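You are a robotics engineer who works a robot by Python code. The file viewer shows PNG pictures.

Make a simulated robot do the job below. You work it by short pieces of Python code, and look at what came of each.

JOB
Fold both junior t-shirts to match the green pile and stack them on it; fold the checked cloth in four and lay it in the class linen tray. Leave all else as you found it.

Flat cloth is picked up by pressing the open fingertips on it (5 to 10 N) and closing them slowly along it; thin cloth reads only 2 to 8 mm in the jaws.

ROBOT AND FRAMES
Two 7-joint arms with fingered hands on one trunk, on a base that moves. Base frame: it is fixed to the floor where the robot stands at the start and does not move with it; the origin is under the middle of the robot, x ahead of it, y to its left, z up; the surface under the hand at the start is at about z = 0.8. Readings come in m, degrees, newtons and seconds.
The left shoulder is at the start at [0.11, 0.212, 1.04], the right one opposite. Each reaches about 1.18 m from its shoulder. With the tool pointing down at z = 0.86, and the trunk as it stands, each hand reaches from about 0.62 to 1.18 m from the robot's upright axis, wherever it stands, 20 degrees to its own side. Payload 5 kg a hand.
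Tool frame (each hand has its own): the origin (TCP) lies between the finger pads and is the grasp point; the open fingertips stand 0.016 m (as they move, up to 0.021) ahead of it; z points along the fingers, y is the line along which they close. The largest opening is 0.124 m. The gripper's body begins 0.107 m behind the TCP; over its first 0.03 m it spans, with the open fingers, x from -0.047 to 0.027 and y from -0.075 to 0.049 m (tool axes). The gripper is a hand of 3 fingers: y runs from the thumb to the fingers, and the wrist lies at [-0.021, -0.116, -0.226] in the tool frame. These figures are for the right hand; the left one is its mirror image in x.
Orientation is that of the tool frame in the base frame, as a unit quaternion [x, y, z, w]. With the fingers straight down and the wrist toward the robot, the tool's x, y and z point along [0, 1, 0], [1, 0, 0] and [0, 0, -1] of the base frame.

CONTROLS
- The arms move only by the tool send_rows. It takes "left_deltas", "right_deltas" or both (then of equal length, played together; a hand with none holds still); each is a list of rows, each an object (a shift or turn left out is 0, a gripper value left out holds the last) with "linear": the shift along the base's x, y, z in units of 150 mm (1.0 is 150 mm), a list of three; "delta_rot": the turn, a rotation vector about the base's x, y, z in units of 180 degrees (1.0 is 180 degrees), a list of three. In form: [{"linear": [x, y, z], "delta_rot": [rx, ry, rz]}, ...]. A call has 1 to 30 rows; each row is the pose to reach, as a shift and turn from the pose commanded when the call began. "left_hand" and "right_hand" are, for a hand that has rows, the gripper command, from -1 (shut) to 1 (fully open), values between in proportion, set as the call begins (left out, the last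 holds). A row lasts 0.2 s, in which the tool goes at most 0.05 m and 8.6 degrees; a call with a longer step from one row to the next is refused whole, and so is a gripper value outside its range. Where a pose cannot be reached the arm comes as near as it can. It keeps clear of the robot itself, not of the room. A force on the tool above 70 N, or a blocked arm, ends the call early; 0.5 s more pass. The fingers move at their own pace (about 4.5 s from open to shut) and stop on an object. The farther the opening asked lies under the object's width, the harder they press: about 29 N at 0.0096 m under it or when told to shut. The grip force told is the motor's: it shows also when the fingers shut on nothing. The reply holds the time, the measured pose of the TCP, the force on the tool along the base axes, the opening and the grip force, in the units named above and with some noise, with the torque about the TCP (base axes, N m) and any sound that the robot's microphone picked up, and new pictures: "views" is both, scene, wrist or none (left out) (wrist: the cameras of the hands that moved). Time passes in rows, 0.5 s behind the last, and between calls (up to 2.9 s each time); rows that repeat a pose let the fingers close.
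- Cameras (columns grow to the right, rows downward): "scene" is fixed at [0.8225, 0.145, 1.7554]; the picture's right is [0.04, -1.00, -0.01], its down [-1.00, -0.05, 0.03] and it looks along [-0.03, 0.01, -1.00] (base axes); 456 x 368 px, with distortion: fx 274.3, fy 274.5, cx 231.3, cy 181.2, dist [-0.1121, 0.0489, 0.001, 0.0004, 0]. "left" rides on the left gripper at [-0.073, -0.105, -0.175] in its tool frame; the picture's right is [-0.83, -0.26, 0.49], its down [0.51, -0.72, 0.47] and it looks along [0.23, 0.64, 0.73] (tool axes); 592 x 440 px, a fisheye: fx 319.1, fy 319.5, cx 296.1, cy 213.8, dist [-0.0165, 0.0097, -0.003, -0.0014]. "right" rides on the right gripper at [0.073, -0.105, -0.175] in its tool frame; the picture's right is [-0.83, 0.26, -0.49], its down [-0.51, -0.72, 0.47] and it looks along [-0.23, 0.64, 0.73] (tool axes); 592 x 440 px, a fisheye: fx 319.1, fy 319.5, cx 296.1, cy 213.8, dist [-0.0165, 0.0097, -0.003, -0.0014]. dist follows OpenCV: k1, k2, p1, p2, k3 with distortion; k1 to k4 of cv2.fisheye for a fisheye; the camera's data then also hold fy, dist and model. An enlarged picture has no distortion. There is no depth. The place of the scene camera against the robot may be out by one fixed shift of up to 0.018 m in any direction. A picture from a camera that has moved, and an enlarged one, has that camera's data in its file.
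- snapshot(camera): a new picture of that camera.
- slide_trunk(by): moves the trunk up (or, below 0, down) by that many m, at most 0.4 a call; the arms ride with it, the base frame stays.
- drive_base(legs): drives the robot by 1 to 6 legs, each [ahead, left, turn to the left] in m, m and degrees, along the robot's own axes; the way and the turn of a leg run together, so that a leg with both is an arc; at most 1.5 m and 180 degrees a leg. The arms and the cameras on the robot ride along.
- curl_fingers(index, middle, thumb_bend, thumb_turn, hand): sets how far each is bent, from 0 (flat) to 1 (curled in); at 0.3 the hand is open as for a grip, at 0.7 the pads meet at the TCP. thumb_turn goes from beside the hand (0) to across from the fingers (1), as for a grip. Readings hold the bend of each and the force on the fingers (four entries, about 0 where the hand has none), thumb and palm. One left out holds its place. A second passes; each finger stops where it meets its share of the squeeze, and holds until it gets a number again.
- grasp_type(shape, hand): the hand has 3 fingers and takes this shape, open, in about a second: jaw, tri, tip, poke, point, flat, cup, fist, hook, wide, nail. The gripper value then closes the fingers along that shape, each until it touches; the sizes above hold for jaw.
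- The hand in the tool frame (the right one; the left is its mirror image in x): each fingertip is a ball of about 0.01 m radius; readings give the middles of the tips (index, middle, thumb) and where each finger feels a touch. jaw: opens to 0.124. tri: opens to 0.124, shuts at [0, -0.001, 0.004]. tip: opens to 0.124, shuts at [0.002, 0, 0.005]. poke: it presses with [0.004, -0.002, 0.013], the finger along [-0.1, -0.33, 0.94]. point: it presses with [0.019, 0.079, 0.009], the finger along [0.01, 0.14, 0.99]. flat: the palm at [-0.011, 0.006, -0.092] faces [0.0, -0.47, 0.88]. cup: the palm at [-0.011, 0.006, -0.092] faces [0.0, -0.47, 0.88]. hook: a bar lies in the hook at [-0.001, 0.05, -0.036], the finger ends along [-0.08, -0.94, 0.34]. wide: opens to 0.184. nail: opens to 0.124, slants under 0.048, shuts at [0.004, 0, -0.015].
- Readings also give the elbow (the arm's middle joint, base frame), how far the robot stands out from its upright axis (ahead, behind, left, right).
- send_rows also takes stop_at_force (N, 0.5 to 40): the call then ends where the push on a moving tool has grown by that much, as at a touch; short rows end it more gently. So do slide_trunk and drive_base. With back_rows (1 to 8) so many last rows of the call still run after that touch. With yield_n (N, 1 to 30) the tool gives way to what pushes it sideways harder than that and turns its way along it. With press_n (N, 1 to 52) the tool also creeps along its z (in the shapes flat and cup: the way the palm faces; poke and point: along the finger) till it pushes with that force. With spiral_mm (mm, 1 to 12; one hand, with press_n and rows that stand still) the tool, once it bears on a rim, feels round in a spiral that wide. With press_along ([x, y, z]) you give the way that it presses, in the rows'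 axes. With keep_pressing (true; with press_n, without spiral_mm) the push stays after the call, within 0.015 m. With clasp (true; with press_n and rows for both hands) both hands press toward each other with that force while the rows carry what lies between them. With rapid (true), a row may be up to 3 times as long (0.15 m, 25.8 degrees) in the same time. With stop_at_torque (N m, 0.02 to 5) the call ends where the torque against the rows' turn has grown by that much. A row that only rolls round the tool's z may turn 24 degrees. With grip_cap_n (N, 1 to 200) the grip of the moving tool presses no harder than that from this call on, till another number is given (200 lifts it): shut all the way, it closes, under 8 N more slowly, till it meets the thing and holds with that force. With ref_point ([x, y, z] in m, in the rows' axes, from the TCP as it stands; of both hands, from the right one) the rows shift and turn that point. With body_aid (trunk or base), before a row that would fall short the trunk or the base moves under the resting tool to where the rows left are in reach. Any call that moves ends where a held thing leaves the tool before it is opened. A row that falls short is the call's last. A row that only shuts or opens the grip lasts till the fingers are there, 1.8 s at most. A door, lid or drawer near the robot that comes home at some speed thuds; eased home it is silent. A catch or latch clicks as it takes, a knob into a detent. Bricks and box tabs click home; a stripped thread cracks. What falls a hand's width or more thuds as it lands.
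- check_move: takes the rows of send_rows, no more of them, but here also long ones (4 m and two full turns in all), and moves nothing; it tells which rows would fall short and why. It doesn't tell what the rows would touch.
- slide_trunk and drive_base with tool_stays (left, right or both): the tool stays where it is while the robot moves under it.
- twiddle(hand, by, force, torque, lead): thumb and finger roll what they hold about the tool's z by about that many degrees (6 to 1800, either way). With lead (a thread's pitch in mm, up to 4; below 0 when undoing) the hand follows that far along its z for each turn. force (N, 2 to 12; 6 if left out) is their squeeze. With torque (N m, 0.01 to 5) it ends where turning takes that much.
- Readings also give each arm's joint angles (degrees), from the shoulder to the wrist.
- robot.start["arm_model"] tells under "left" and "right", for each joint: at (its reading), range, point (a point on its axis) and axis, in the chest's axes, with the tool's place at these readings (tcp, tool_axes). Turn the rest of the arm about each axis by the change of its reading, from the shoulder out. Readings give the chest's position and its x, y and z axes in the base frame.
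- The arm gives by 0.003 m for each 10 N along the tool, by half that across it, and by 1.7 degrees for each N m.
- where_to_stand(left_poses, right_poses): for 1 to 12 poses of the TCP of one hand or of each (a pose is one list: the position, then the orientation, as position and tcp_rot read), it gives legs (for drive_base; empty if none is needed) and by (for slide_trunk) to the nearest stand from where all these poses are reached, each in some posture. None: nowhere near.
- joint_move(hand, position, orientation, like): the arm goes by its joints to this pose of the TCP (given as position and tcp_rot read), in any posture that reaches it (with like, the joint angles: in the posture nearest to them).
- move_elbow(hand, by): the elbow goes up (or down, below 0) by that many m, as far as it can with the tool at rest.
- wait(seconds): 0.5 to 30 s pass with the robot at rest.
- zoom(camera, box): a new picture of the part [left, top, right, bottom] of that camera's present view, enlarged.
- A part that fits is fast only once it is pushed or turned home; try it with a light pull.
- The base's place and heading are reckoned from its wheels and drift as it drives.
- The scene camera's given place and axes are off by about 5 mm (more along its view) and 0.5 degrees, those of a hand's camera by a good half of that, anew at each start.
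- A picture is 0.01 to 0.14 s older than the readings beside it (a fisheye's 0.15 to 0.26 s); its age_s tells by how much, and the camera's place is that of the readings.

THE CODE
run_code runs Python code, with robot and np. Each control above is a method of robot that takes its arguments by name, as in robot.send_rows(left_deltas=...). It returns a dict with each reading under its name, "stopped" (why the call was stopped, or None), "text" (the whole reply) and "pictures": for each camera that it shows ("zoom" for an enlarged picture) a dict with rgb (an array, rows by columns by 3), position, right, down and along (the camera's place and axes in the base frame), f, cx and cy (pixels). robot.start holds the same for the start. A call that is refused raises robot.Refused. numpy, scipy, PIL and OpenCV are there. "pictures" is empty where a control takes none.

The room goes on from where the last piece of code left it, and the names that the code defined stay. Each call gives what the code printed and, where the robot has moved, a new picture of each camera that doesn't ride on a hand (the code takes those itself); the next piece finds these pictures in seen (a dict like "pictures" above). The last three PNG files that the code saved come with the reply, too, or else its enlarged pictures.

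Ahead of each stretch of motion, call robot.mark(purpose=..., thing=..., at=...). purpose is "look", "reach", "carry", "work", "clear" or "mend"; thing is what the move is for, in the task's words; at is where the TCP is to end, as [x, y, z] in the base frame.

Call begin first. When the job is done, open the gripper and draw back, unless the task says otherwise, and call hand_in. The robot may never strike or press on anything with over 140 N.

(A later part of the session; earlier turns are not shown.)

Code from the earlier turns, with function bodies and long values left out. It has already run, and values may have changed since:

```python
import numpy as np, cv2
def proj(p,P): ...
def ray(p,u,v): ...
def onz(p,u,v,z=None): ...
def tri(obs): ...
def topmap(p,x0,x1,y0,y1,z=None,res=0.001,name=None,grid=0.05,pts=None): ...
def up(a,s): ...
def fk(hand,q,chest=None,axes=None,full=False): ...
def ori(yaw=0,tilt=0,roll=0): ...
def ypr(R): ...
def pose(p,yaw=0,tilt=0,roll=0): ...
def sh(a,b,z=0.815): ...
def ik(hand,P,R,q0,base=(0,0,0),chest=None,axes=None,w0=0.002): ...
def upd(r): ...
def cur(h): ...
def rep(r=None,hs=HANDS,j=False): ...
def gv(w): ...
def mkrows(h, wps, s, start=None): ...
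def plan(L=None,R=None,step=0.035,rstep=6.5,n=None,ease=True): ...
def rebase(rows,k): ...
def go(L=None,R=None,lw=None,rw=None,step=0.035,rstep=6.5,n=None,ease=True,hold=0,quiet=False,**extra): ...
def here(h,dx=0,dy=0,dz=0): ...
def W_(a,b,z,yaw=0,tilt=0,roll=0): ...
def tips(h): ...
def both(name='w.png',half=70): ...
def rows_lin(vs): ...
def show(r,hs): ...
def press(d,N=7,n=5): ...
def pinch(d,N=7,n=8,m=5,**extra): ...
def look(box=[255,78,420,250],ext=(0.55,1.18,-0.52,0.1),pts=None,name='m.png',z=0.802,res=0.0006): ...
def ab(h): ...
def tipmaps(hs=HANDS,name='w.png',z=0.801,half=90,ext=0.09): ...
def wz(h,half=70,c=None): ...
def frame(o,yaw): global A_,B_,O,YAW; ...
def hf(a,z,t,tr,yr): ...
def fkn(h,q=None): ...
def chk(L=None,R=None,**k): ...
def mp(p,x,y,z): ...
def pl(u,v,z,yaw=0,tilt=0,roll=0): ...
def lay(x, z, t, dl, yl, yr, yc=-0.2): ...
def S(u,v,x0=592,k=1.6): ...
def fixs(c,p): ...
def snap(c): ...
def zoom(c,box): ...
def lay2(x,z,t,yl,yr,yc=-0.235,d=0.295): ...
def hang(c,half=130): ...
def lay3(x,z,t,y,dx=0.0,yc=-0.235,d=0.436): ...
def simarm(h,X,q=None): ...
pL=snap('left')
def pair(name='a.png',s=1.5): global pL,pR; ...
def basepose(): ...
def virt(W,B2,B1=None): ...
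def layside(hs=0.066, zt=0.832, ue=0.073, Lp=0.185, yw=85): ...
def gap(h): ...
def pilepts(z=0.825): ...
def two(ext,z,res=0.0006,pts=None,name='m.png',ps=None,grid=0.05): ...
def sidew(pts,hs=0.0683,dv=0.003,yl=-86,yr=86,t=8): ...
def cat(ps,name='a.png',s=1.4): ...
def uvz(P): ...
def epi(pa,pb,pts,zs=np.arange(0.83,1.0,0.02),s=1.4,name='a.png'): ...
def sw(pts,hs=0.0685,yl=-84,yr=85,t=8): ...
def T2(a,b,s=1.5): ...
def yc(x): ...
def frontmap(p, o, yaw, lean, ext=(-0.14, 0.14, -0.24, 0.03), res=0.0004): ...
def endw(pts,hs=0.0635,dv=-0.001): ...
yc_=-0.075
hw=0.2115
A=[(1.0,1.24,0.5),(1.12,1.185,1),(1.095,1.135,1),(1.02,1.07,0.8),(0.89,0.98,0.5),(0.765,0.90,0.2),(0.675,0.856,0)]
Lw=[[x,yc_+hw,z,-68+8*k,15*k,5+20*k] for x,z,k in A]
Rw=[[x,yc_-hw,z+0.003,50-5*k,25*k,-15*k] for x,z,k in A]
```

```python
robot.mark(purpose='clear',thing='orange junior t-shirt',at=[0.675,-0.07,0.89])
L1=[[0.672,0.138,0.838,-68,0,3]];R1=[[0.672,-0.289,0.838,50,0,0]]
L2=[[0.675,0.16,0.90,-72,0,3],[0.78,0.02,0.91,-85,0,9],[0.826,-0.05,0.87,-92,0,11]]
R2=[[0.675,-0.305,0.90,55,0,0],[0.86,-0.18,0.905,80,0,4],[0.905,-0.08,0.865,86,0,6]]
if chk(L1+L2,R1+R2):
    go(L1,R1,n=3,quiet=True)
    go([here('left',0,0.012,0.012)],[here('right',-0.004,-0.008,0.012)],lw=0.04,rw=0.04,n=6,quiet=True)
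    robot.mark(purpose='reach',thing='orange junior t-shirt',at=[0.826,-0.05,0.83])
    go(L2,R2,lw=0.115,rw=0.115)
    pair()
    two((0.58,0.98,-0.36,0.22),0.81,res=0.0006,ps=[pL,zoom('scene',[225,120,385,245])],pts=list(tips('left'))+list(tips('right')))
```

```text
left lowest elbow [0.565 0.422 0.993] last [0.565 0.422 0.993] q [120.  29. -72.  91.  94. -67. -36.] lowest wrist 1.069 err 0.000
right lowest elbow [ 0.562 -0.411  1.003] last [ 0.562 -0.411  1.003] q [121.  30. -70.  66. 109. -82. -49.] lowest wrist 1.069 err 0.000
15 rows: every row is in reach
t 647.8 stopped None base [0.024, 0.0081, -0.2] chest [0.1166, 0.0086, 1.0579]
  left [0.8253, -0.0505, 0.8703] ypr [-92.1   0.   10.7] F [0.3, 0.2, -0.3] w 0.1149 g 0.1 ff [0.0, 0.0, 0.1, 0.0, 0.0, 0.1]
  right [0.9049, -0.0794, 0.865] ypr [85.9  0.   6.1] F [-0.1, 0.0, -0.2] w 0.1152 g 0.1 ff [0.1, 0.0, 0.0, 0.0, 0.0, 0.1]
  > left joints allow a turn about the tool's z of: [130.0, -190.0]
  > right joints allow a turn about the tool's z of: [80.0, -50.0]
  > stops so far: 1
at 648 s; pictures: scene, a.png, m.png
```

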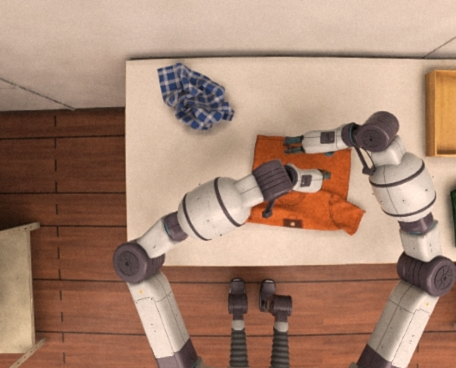

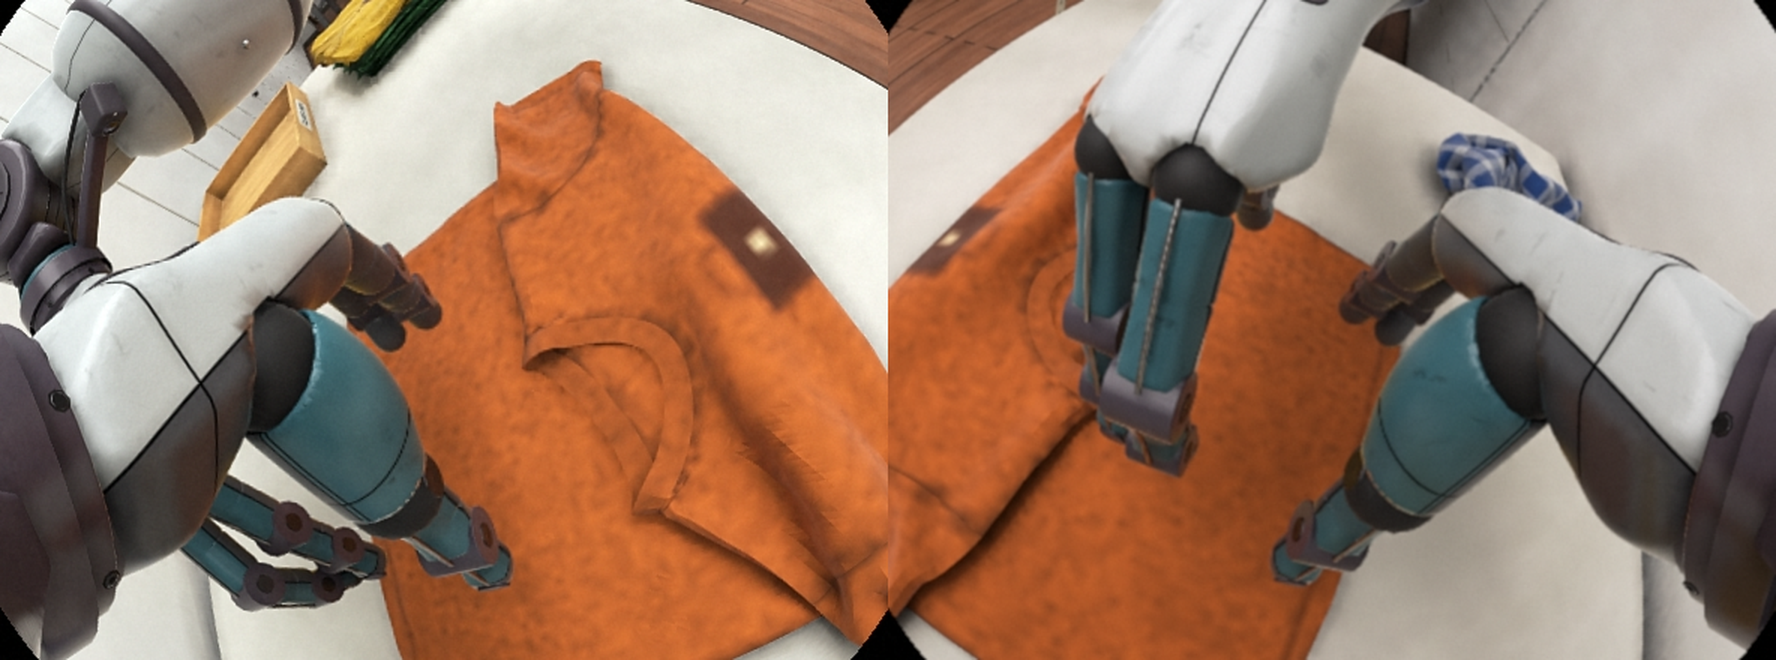

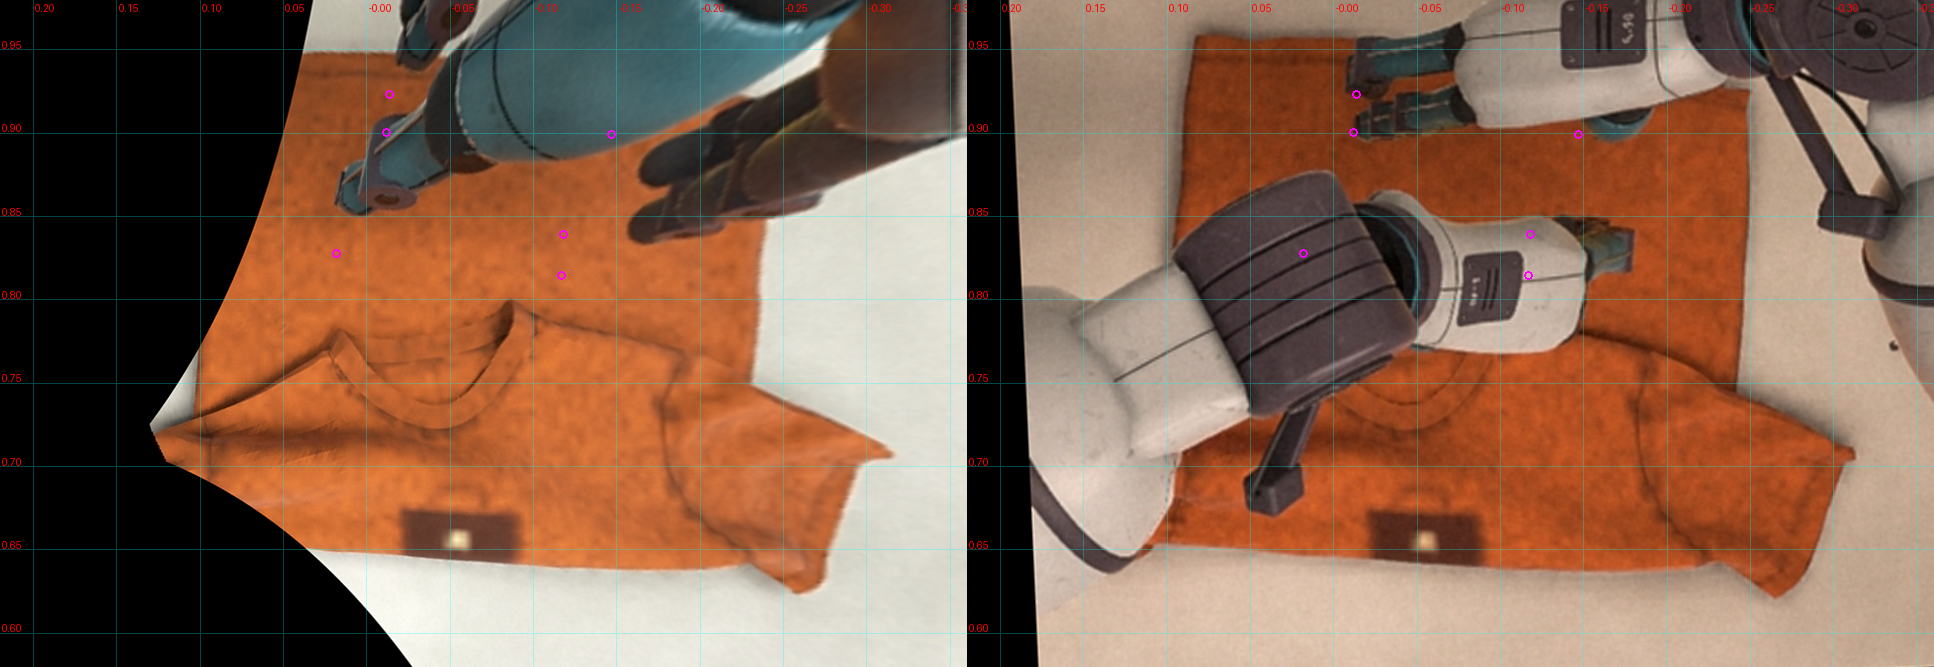

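```python
robot.mark(purpose='work',thing='orange junior t-shirt',at=[0.56,-0.06,0.82])
L1=[[0.826,-0.064,0.845,-90,0,10],[0.826,-0.066,0.8195,-90,0,9]];R1=[[0.903,-0.08,0.84,86,0,5],[0.903,-0.08,0.817,86,0,4]]
Rd=[[1.0,-0.078,0.8125,88,0,-8]]
if chk(L1+[L1[-1]],R1+Rd):
    go(L1,R1,step=0.02,quiet=True)
    press({'right':[0,0,0]},N=5,n=3)
    z0=cur('right')[0][2]
    go(None,[[1.0,-0.078,z0,88,0,-8]],n=8,ease=False,press_n=5,press_along=[0,0,-1],keep_pressing=True)
    Lw=[[0.70,-0.063,0.8195,-89,0,3],[0.555,-0.058,0.8195,-86,0,-10],[0.54,-0.055,0.87,-84,0,-12]]
    if chk(Lw,None,step=0.022):
        go(Lw,None,step=0.022)
    pair()
    look([205,85,385,270], ext=(0.5,1.14,-0.38,0.24),z=0.805,res=0.0006)
```

```text
left lowest elbow [0.567 0.411 0.971] last [0.567 0.411 0.971] q [117.  28. -74.  90.  92. -64. -34.] lowest wrist 1.046 err 0.000
right lowest elbow [ 0.554 -0.421  0.978] last [ 0.58  -0.364  0.988] q [119.  24. -70.  54. 103. -74. -66.] lowest wrist 1.039 err 0.000
6 rows: every row is in reach
t 650.9 stopped None base [0.024, 0.0081, -0.2] chest [0.1165, 0.0086, 1.0573]
  right [0.9032, -0.081, 0.8136] ypr [86.2  0.3  3.8] F [-0.3, -0.9, 4.3] w 0.1149 g 0.0 ff [0.0, 0.0, 0.1, 0.0, 0.0, 0.0]
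  > stops so far: 1
t 653.0 stopped None base [0.024, 0.0082, -0.2] chest [0.1165, 0.0085, 1.0573]
  right [0.9981, -0.0775, 0.8117] ypr [88.   0.  -7.5] F [-2.0, 0.1, 4.4] w 0.1133 g 0.1 ff [0.0, 0.1, 0.0, 0.0, 0.0, 0.0]
  > right joints allow a turn about the tool's z of: [100.0, -30.0]
  > stops so far: 1
left lowest elbow [0.521 0.488 0.959] last [0.523 0.492 0.984] q [118.  39. -73. 125.  99. -66.   4.] lowest wrist 1.038 err 0.000
18 rows: every row is in reach
t 657.6 stopped None base [0.024, 0.0082, -0.1] chest [0.1166, 0.0088, 1.0573]
  left [0.5398, -0.0549, 0.8691] ypr [-84.3   0.3 -11.9] F [0.1, 0.3, -0.2] w 0.1151 g 0.0 ff [0.0, 0.0, 0.1, 0.0, 0.0, 0.0]
  > left joints allow a turn about the tool's z of: [180.0, -180.0]
  > stops so far: 1
at 658 s; pictures: scene, a.png, m.png
```

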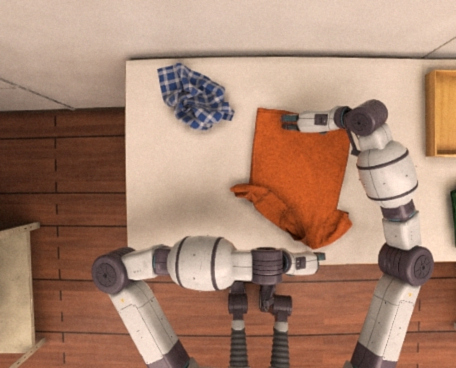

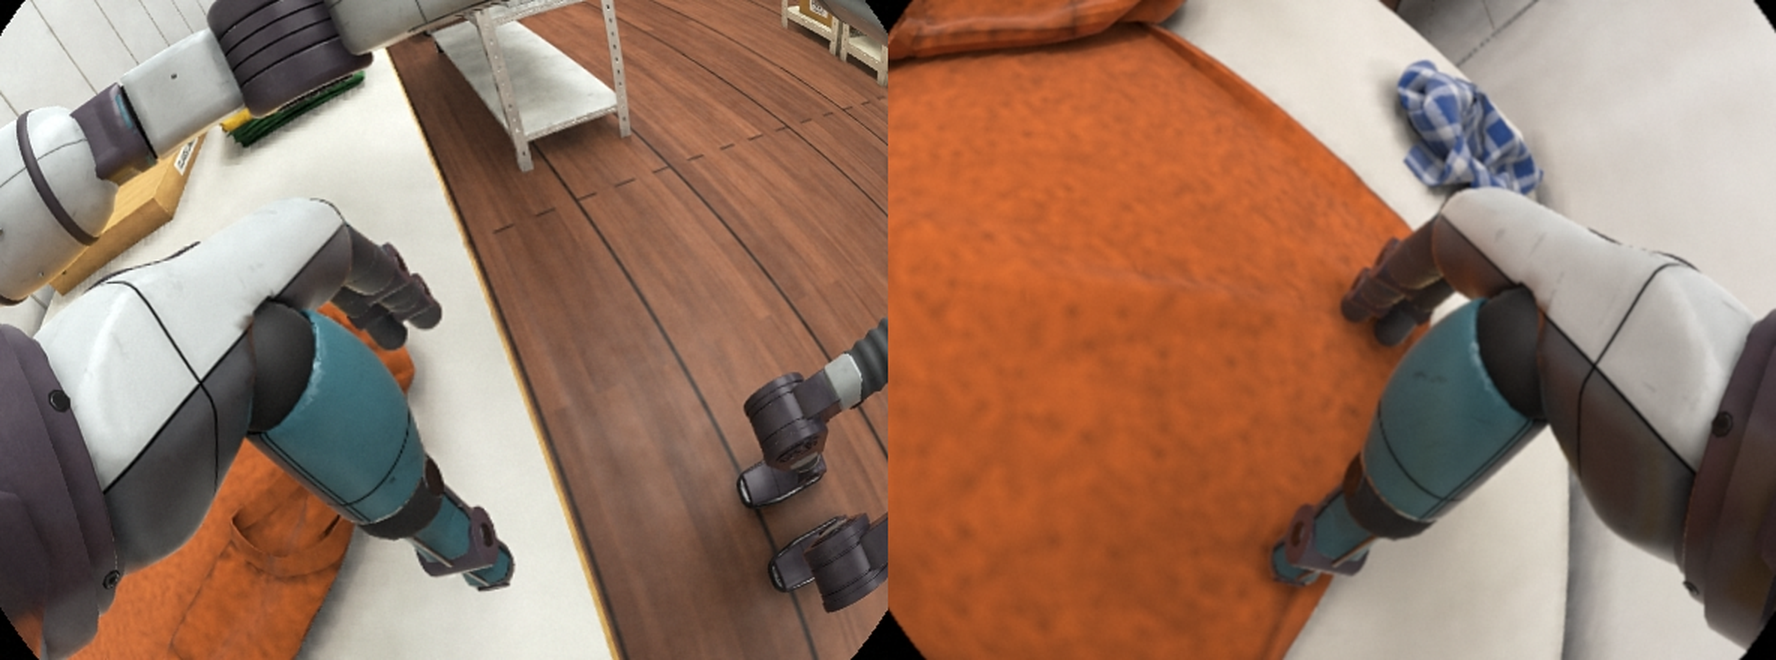

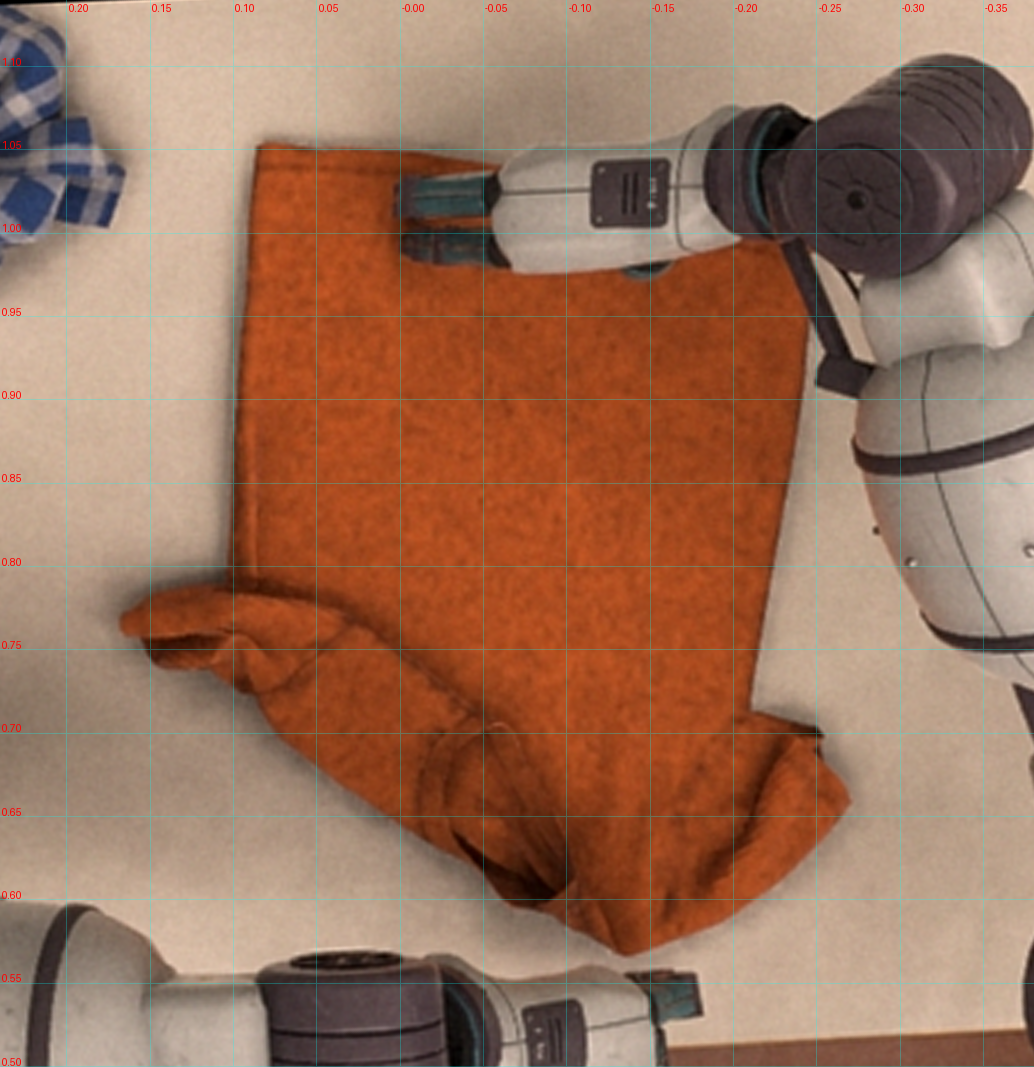

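```python
L0=[[0.66,-0.045,0.89,-92,0,0],[0.765,-0.03,0.87,-100,2,4],[0.778,-0.03,0.835,-102,2,4],[0.775,-0.028,0.8175,-102,2,3]]
L1=[[0.67,0.015,0.8175,-102,2,-2],[0.555,0.055,0.8175,-98,2,-12],[0.545,0.05,0.87,-92,0,-12]]
if chk(L0+L1,None):
    go(L0,None,lw=0.07,step=0.03,quiet=True)
    go(L1,None,step=0.02)
    pair()
    look([205,85,385,270], ext=(0.5,1.14,-0.38,0.24),z=0.805,res=0.0006)
```

```text
left lowest elbow [0.482 0.535 0.949] last [0.461 0.564 0.98 ] q [115.  50. -69. 125. 111. -72. -15.] lowest wrist 1.030 err 0.000
20 rows: every row is in reach
t 665.1 stopped None base [0.024, 0.0082, -0.2] chest [0.1166, 0.0089, 1.0572]
  left [0.5459, 0.0492, 0.8703] ypr [-91.9   0.3 -11.9] F [0.1, 0.1, -0.2] w 0.0697 g 0.1 ff [0.1, 0.0, 0.1, 0.0, 0.1, 0.0]
  > left joints allow a turn about the tool's z of: [170.0, -190.0]
  > stops so far: 1
at 665 s; pictures: scene, a.png, m.png
```

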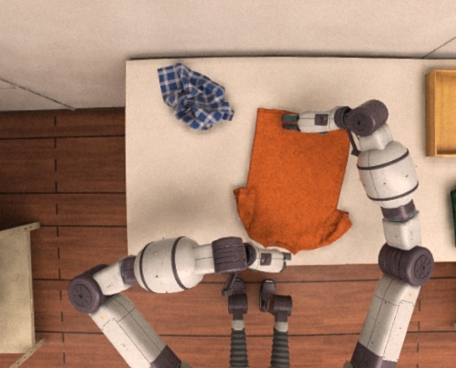

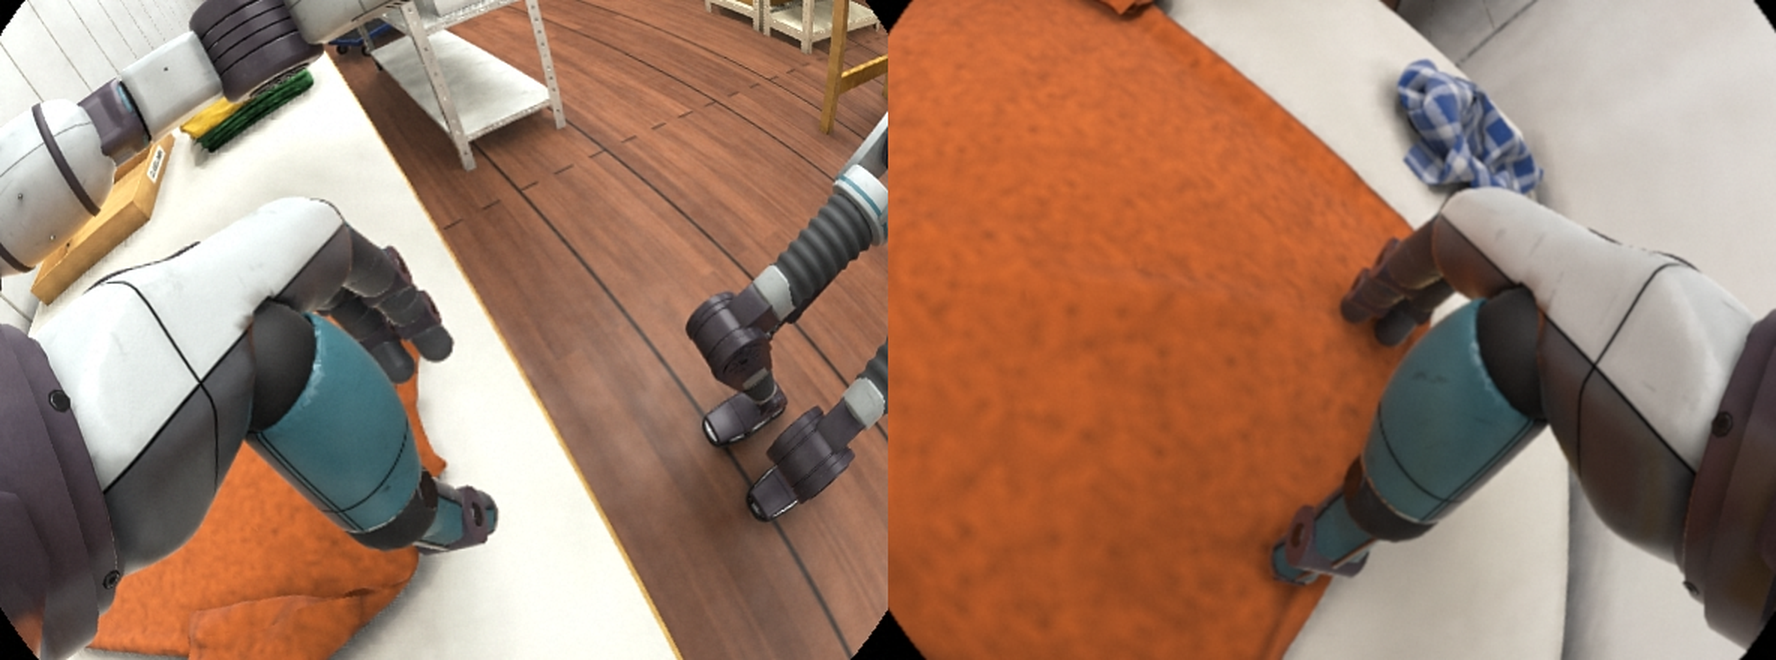

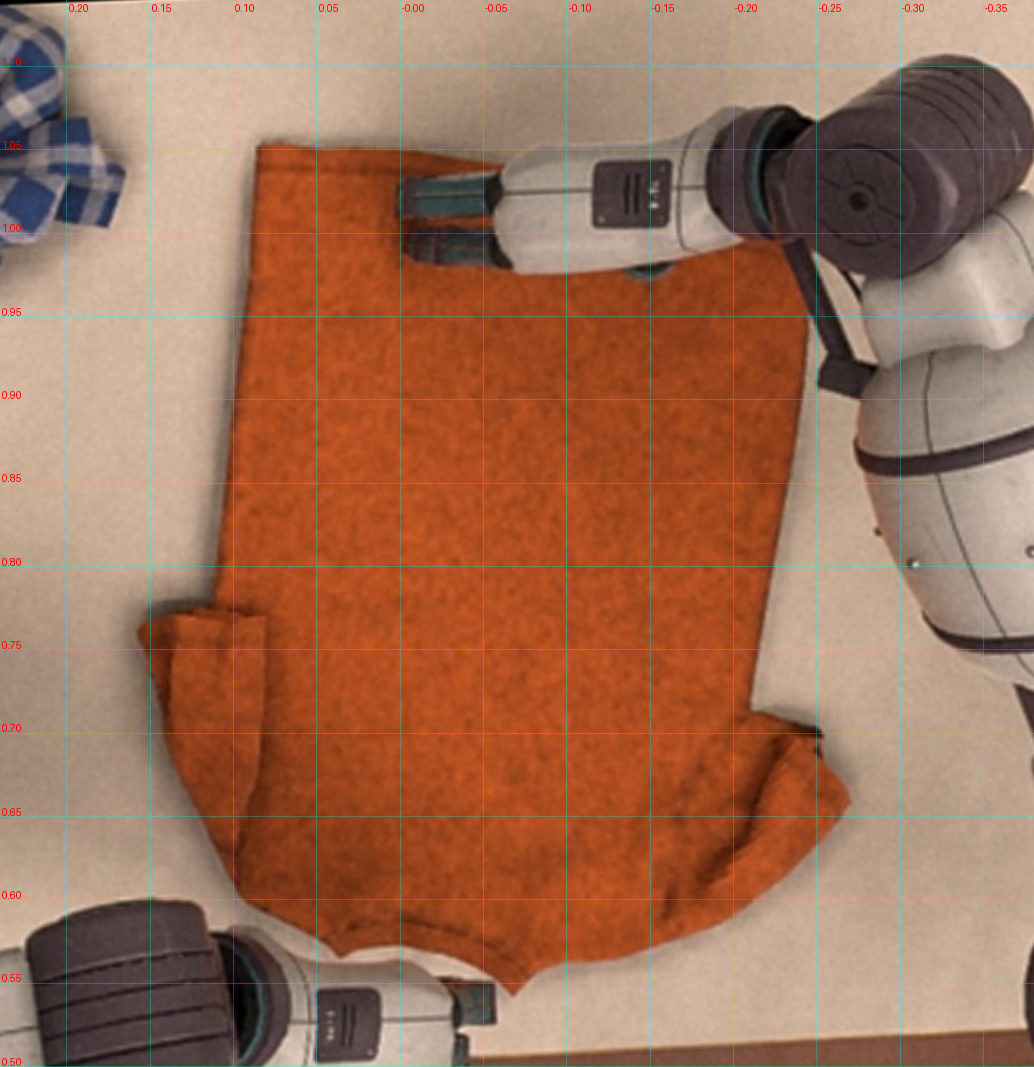

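```python
frame((0.555,-0.018),-7.5)
robot.mark(purpose='reach',thing='orange junior t-shirt',at=[0.671,-0.249,0.82])
L1=[[0.56,0.0,0.885,-88,0,-10]];R1=[here('right',0.0,-0.005,0.045)]
L2=[[0.655,-0.22,0.885,-77,0,0],[0.671,-0.249,0.85,-75,0,0]]
R2=[W_(-0.142,0.46,0.875,86,0,-6),W_(-0.154,0.46,0.845,88,0,-5)]
if chk(L1+L2,R1+R2):
    go(L1,R1,lw=0.034,quiet=True)
    go(L2,R2,rw=0.03,n=13)
    pair();tipmaps(z=0.803)
```

```text
left lowest elbow [0.47  0.557 0.984] last [0.604 0.303 1.008] q [123.  14. -81. 102.  79. -63.  14.] lowest wrist 1.076 err 0.000
right lowest elbow [ 0.581 -0.362  0.988] last [ 0.547 -0.439  0.998] q [120.  33. -66.  54. 104. -80. -65.] lowest wrist 1.052 err 0.000
12 rows: every row is in reach
t 669.7 stopped None base [0.024, 0.0081, -0.2] chest [0.1165, 0.0086, 1.0587]
  left [0.6708, -0.2488, 0.8506] ypr [-74.7  -0.5  -0.1] F [0.1, 0.4, 0.1] w 0.034 g 0.1 ff [0.0, 0.0, 0.0, 0.0, 0.1, 0.0]
  right [0.9904, -0.2314, 0.8447] ypr [80.3 -0.  -5.2] F [-0.2, 0.0, 0.0] w 0.0302 g 0.1 ff [0.1, 0.1, 0.0, 0.0, 0.0, 0.1]
  > left joints allow a turn about the tool's z of: [110.0, -110.0]
  > right joints allow a turn about the tool's z of: [210.0, -40.0]
  > stops so far: 1
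at 670 s; pictures: scene, a.png, w.png
```

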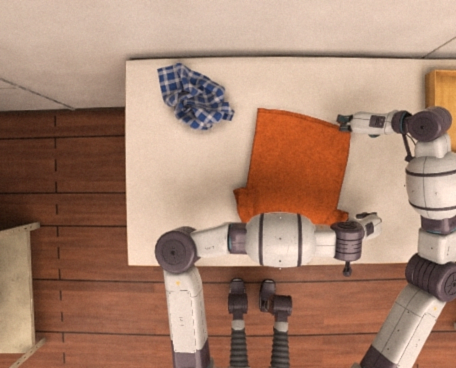

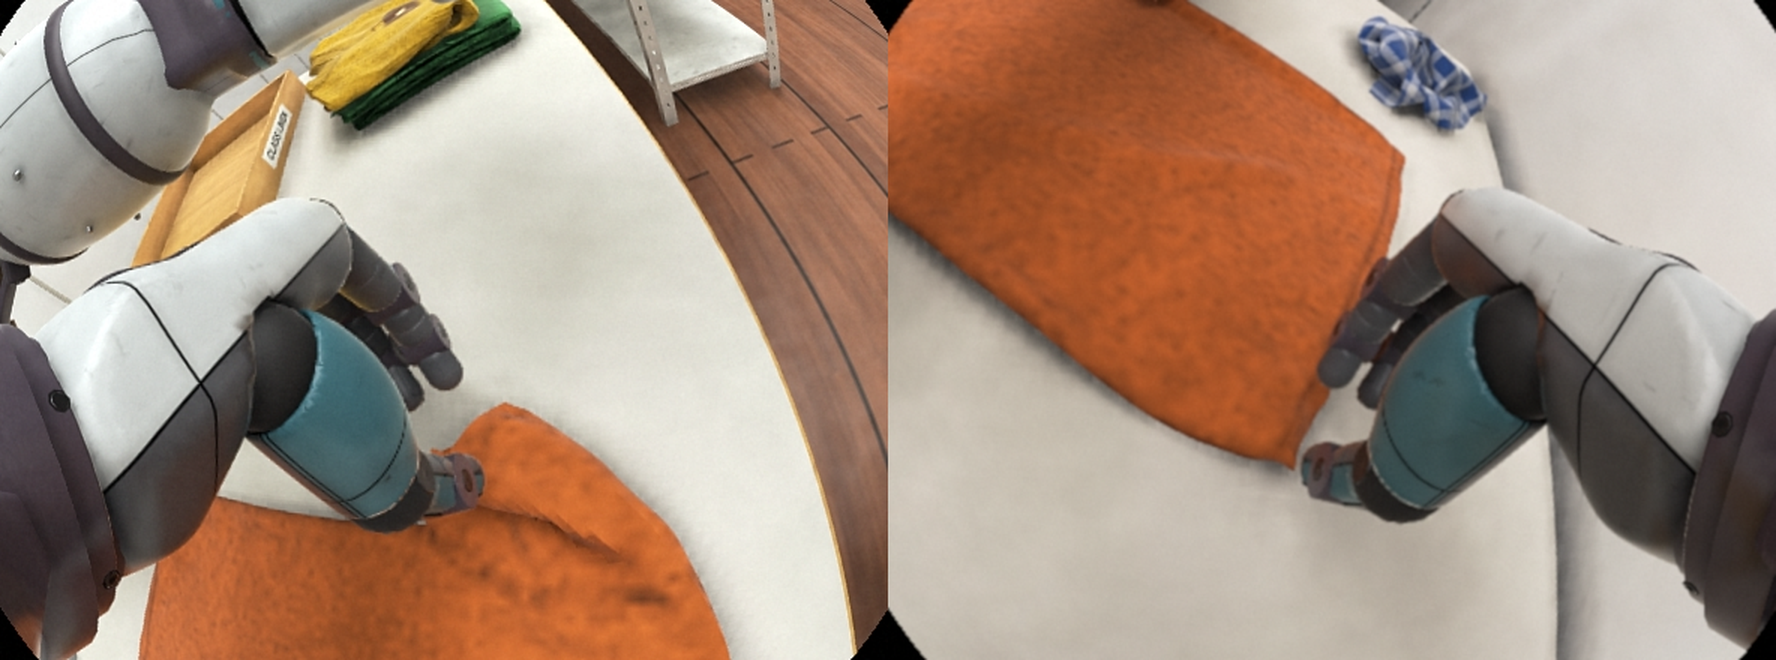

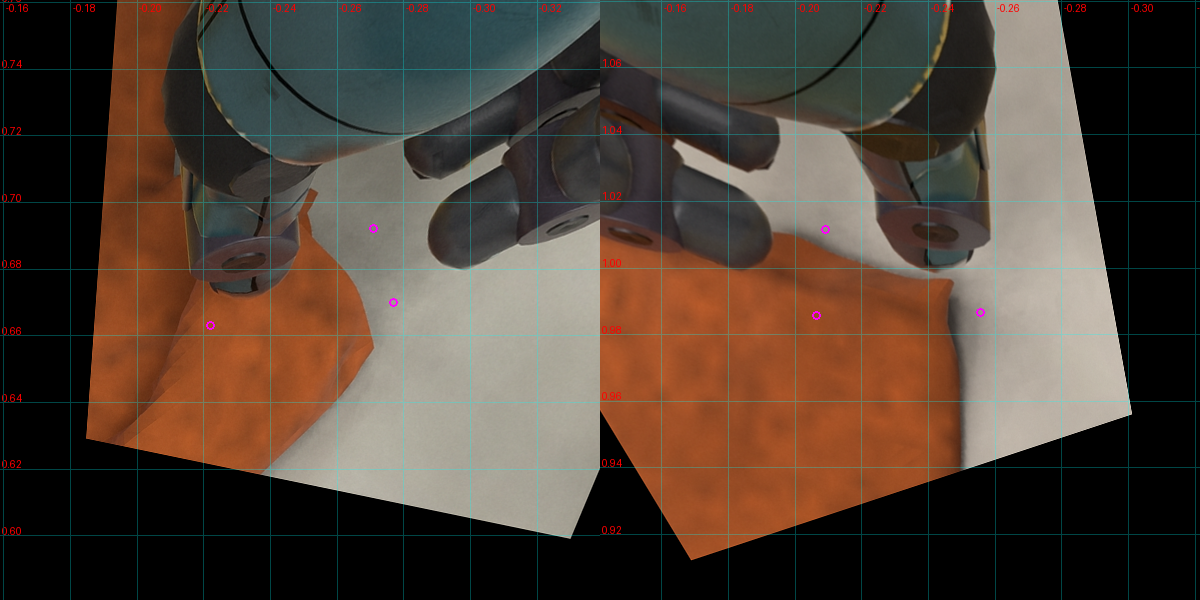

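```python
go([here('left',-0.003,-0.002,-0.033)],[here('right',-0.017,-0.005,-0.028)],step=0.014,quiet=True)
press({'left':[0,0,0],'right':[0,0,0]},N=6,n=4)
yl=cur('left')[1].apply([0,1,0]);yr=cur('right')[1].apply([0,1,0])
pinch({'left':-0.014*yl*[1,1,0],'right':0.013*yr*[1,1,0]},N=6,grip_cap_n=16)
print(gap('left'),gap('right'),ab('left'),ab('right'))
both('w.png',90)
```

```text
t 672.1 stopped None base [0.024, 0.0082, -0.2] chest [0.1159, 0.009, 1.0585]
  left [0.6674, -0.2503, 0.8143] ypr [-74.7  -0.6   0.1] F [-0.3, 1.1, 5.2] w 0.0347 g 0.1 ff [0.0, 0.0, 0.0, 0.0, 0.1, 0.0]
  right [0.9738, -0.2355, 0.8134] ypr [80.3  0.3 -5.2] F [0.7, 0.1, 5.9] w 0.0304 g 0.0 ff [0.1, 0.0, 0.0, 0.0, 0.1, 0.0]
  > stops so far: 1
t 674.2 stopped None base [0.024, 0.0081, -0.2] chest [0.1159, 0.0088, 1.0585]
  left [0.6634, -0.2377, 0.815] ypr [-74.7  -0.5  -0.1] F [-0.3, 0.3, 7.2] w 0.0 g 14.5 ff [0.0, 0.0, 0.0, 0.0, 0.0, 0.1]
  right [0.9762, -0.2229, 0.8136] ypr [80.3  0.1 -5.3] F [1.2, 0.3, 4.9] w 0.0 g 16.5 ff [0.1, 0.1, 0.1, 0.0, 0.0, 0.0]
  > stops so far: 1
[0.0185 0.017 ] [0.0166 0.0155] [-0.2036714   0.13614923  0.815     ] [-0.14816942  0.44434139  0.8136    ]
at 675 s; pictures: scene, w.png
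```

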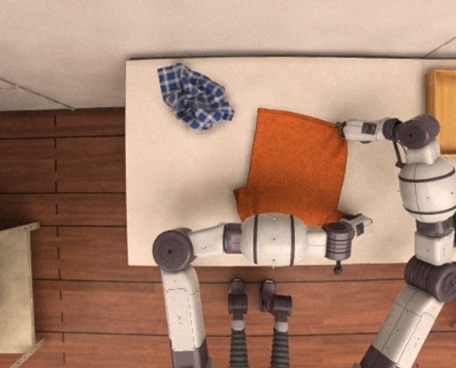

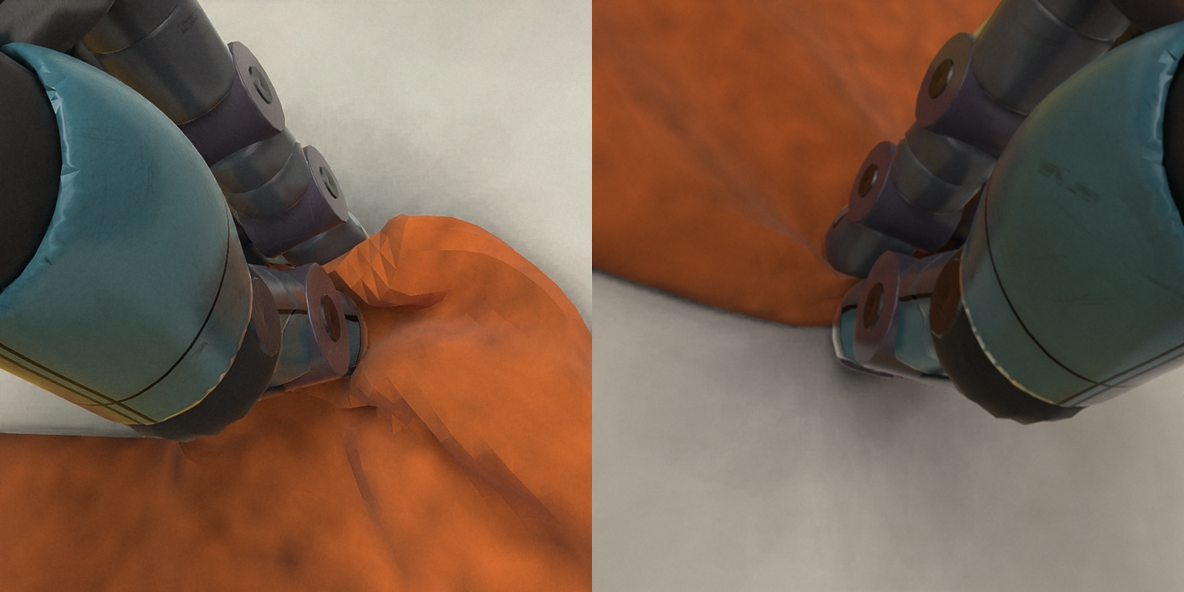

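```python
robot.mark(purpose='work',thing='orange junior t-shirt',at=list(sh(-0.03,0.136,0.838)))
Lw=[W_(a,0.136,z,y,t,0) for a,z,y,t in [(-0.193,0.85,-69,0),(-0.153,0.885,-73,4),(-0.10,0.895,-77,10),(-0.055,0.872,-80,15),(-0.03,0.838,-81,18)]]
Rw=[W_(a,b,z,88,t,-5) for a,b,z,t in [(-0.143,0.444,0.832,0),(-0.124,0.445,0.85,-5),(-0.10,0.447,0.857,-12),(-0.075,0.449,0.849,-20),(-0.055,0.451,0.832,-25)]]
if chk(Lw,Rw,step=0.02):
    go(Lw[:2],Rw[:2],step=0.02)
    print(gap('left'),gap('right'))
    both('w.png',110)
```

```text
left lowest elbow [0.502 0.498 0.919] last [0.502 0.498 0.919] q [107.  39. -68. 111. 100. -53. -26.] lowest wrist 1.017 err 0.000
right lowest elbow [ 0.535 -0.453  0.978] last [ 0.594 -0.328  1.038] q [126.  19. -79.  50.  88. -85. -51.] lowest wrist 1.044 err 0.000
15 rows: every row is in reach
t 677.4 stopped None base [0.024, 0.0082, -0.2] chest [0.117, 0.0088, 1.0583]
  left [0.6708, -0.1867, 0.8813] ypr [-80.2   4.    0.2] F [0.1, 0.4, 0.0] w 0.0 g 16.8 ff [0.1, 0.0, 0.1, 0.0, 0.1, 0.1]
  right [0.9803, -0.1989, 0.8456] ypr [80.9 -5.  -4.8] F [0.1, 0.1, -0.5] w 0.0 g 16.1 ff [0.1, 0.0, 0.0, 0.0, 0.0, 0.1]
  > left joints allow a turn about the tool's z of: [170.0, -190.0]
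  > right joints allow a turn about the tool's z of: [110.0, -40.0]
  > stops so far: 1
[0.0179 0.0147] [0.0154 0.0143]
at 680 s; pictures: scene, w.png
```

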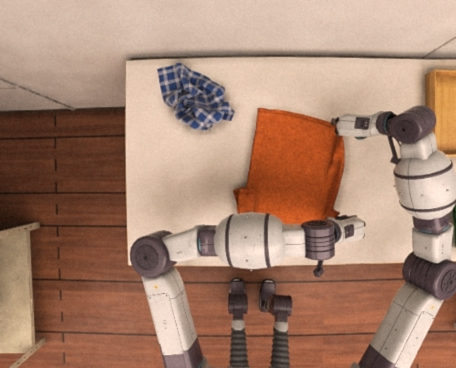

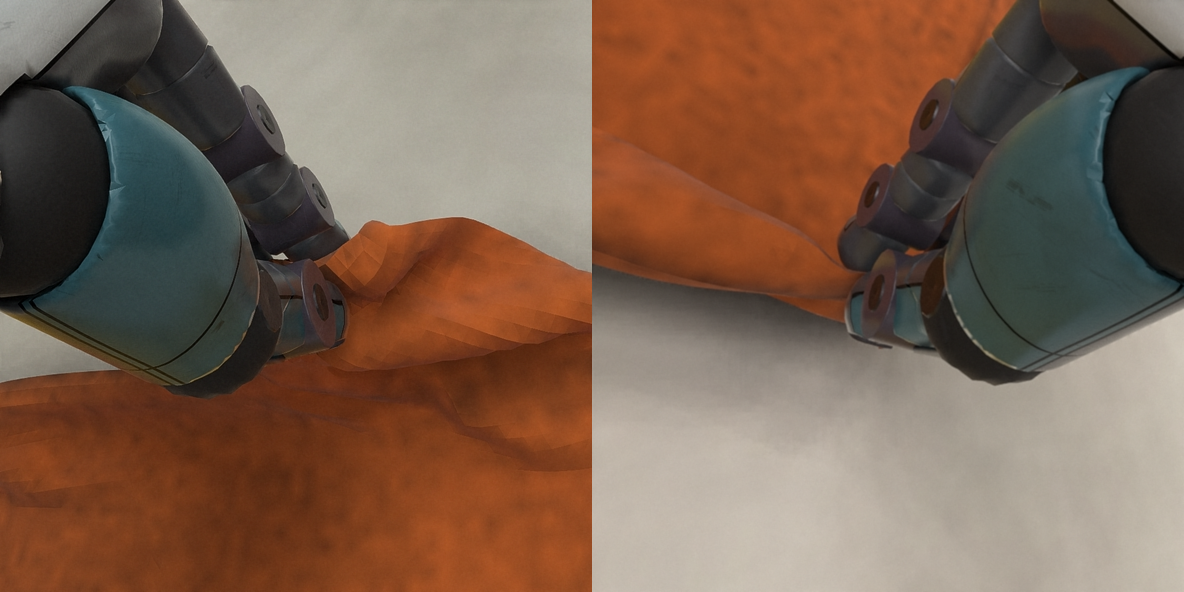

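```python
go(Lw[2:],Rw[2:],step=0.02)
print(gap('left'),gap('right'))
pair()
def sline(a): return [sh(a,b,0.81) for b in np.arange(0,0.51,0.05)]
look([205,85,385,270], ext=(0.5,1.14,-0.38,0.24),z=0.81,res=0.0006,pts=sline(-0.1)+sline(0.097))
```

```text
t 682.4 stopped None base [0.024, 0.0081, -0.2] chest [0.1169, 0.0087, 1.0583]
  left [0.6857, -0.0655, 0.8385] ypr [-88.7  18.3  -0.1] F [0.0, 0.3, 0.1] w 0.0 g 15.5 ff [0.1, 0.0, 0.0, 0.1, 0.0, 0.0]
  right [0.9946, -0.1307, 0.832] ypr [ 80.5 -24.9  -5. ] F [0.0, 0.4, -0.4] w 0.0 g 16.1 ff [0.1, 0.0, 0.0, 0.1, 0.1, 0.1]
  > left joints allow a turn about the tool's z of: [160.0, -170.0]
  > right joints allow a turn about the tool's z of: [180.0, -30.0]
  > stops so far: 1
[0.0179 0.0147] [0.0154 0.0143]
at 682 s; pictures: scene, a.png, m.png
```

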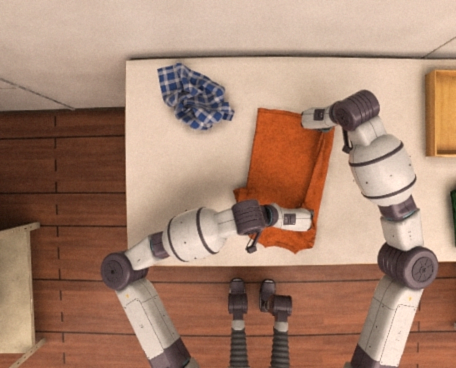

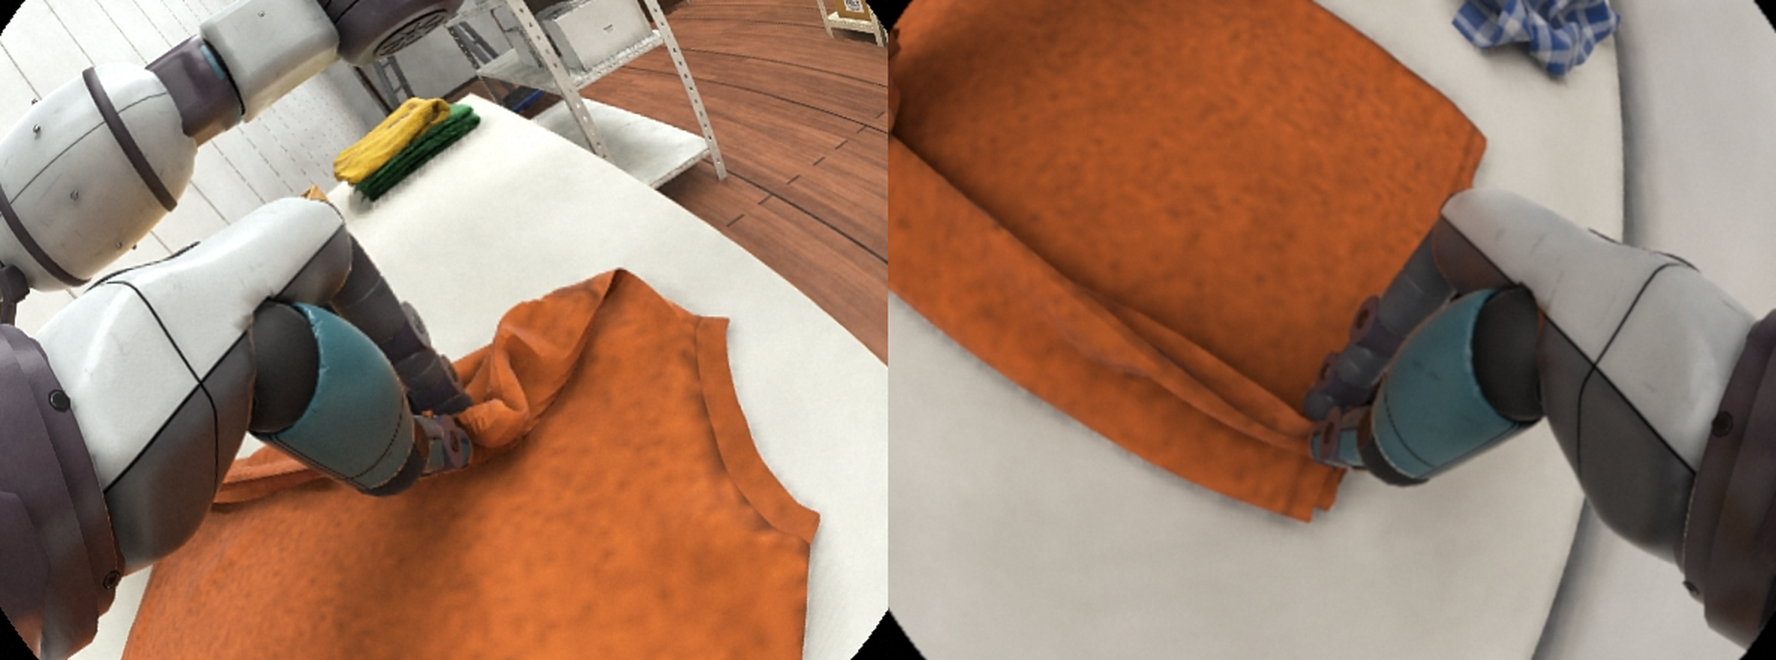

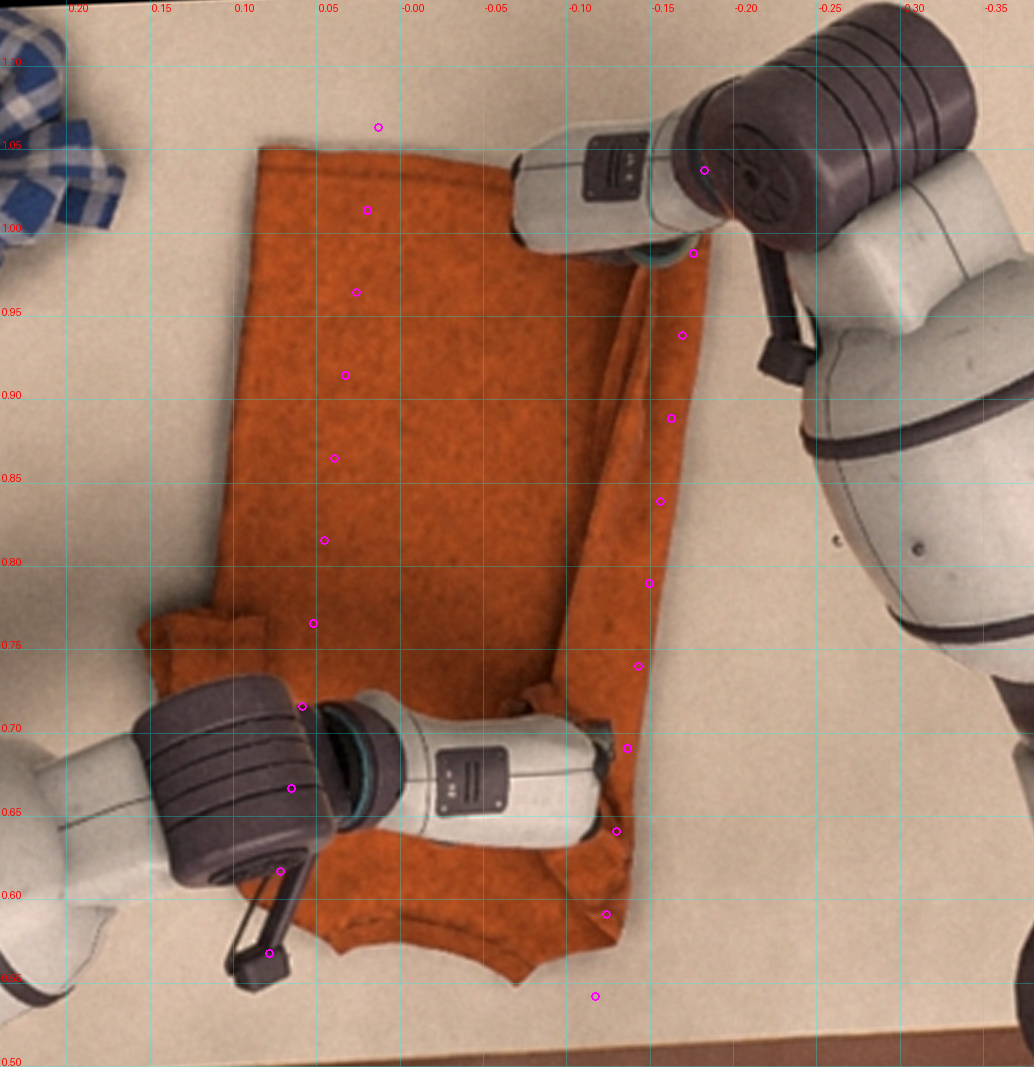

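```python
go([W_(-0.008,0.132,0.838,-81,16,0)],[W_(-0.036,0.452,0.831,88,-23,-5)],n=4,quiet=True)
robot.mark(purpose='clear',thing='orange junior t-shirt',at=list(sh(0.05,0.13,0.89)))
L1=[W_(0.0,0.131,0.837,-81,13,0),W_(0.022,0.13,0.838,-81,8,0),W_(0.045,0.13,0.842,-81,4,0),W_(0.055,0.135,0.89,-81,0,0)]
R1=[W_(-0.025,0.452,0.831,88,-15,-5),W_(-0.003,0.452,0.83,88,-5,-6),W_(0.02,0.452,0.831,87,2,-7),W_(0.03,0.452,0.88,86,0,-8)]
if chk(L1,R1):
    go(L1,R1,lw=0.03,rw=0.03,n=14)
    pair()
    look([205,85,385,270], ext=(0.5,1.14,-0.38,0.24),z=0.81,res=0.0006,pts=sline(-0.1)+sline(0.097))
```

```text
left lowest elbow [0.497 0.51  0.928] last [0.512 0.511 0.996] q [119.  42. -70. 109. 102. -71. -22.] lowest wrist 1.025 err 0.000
right lowest elbow [ 0.581 -0.36   0.979] last [ 0.587 -0.352  1.009] q [122.  22. -67.  56.  96. -74. -51.] lowest wrist 1.054 err 0.000
7 rows: every row is in reach
t 687.4 stopped None base [0.024, 0.0081, -0.2] chest [0.1174, 0.0086, 1.0572]
  left [0.6965, 0.0193, 0.8897] ypr [-88.5  -0.1   0.2] F [0.2, 0.3, -0.2] w 0.0302 g 0.2 ff [0.0, 0.0, 0.0, 0.0, 0.0, 0.1]
  right [1.0073, -0.047, 0.8803] ypr [78.7  0.4 -7.7] F [-0.1, 0.1, -0.3] w 0.03 g 0.1 ff [0.0, 0.0, 0.0, 0.0, 0.0, 0.0]
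  > left joints allow a turn about the tool's z of: [160.0, -180.0]
  > right joints allow a turn about the tool's z of: [190.0, -40.0]
  > stops so far: 1
at 687 s; pictures: scene, a.png, m.png
```

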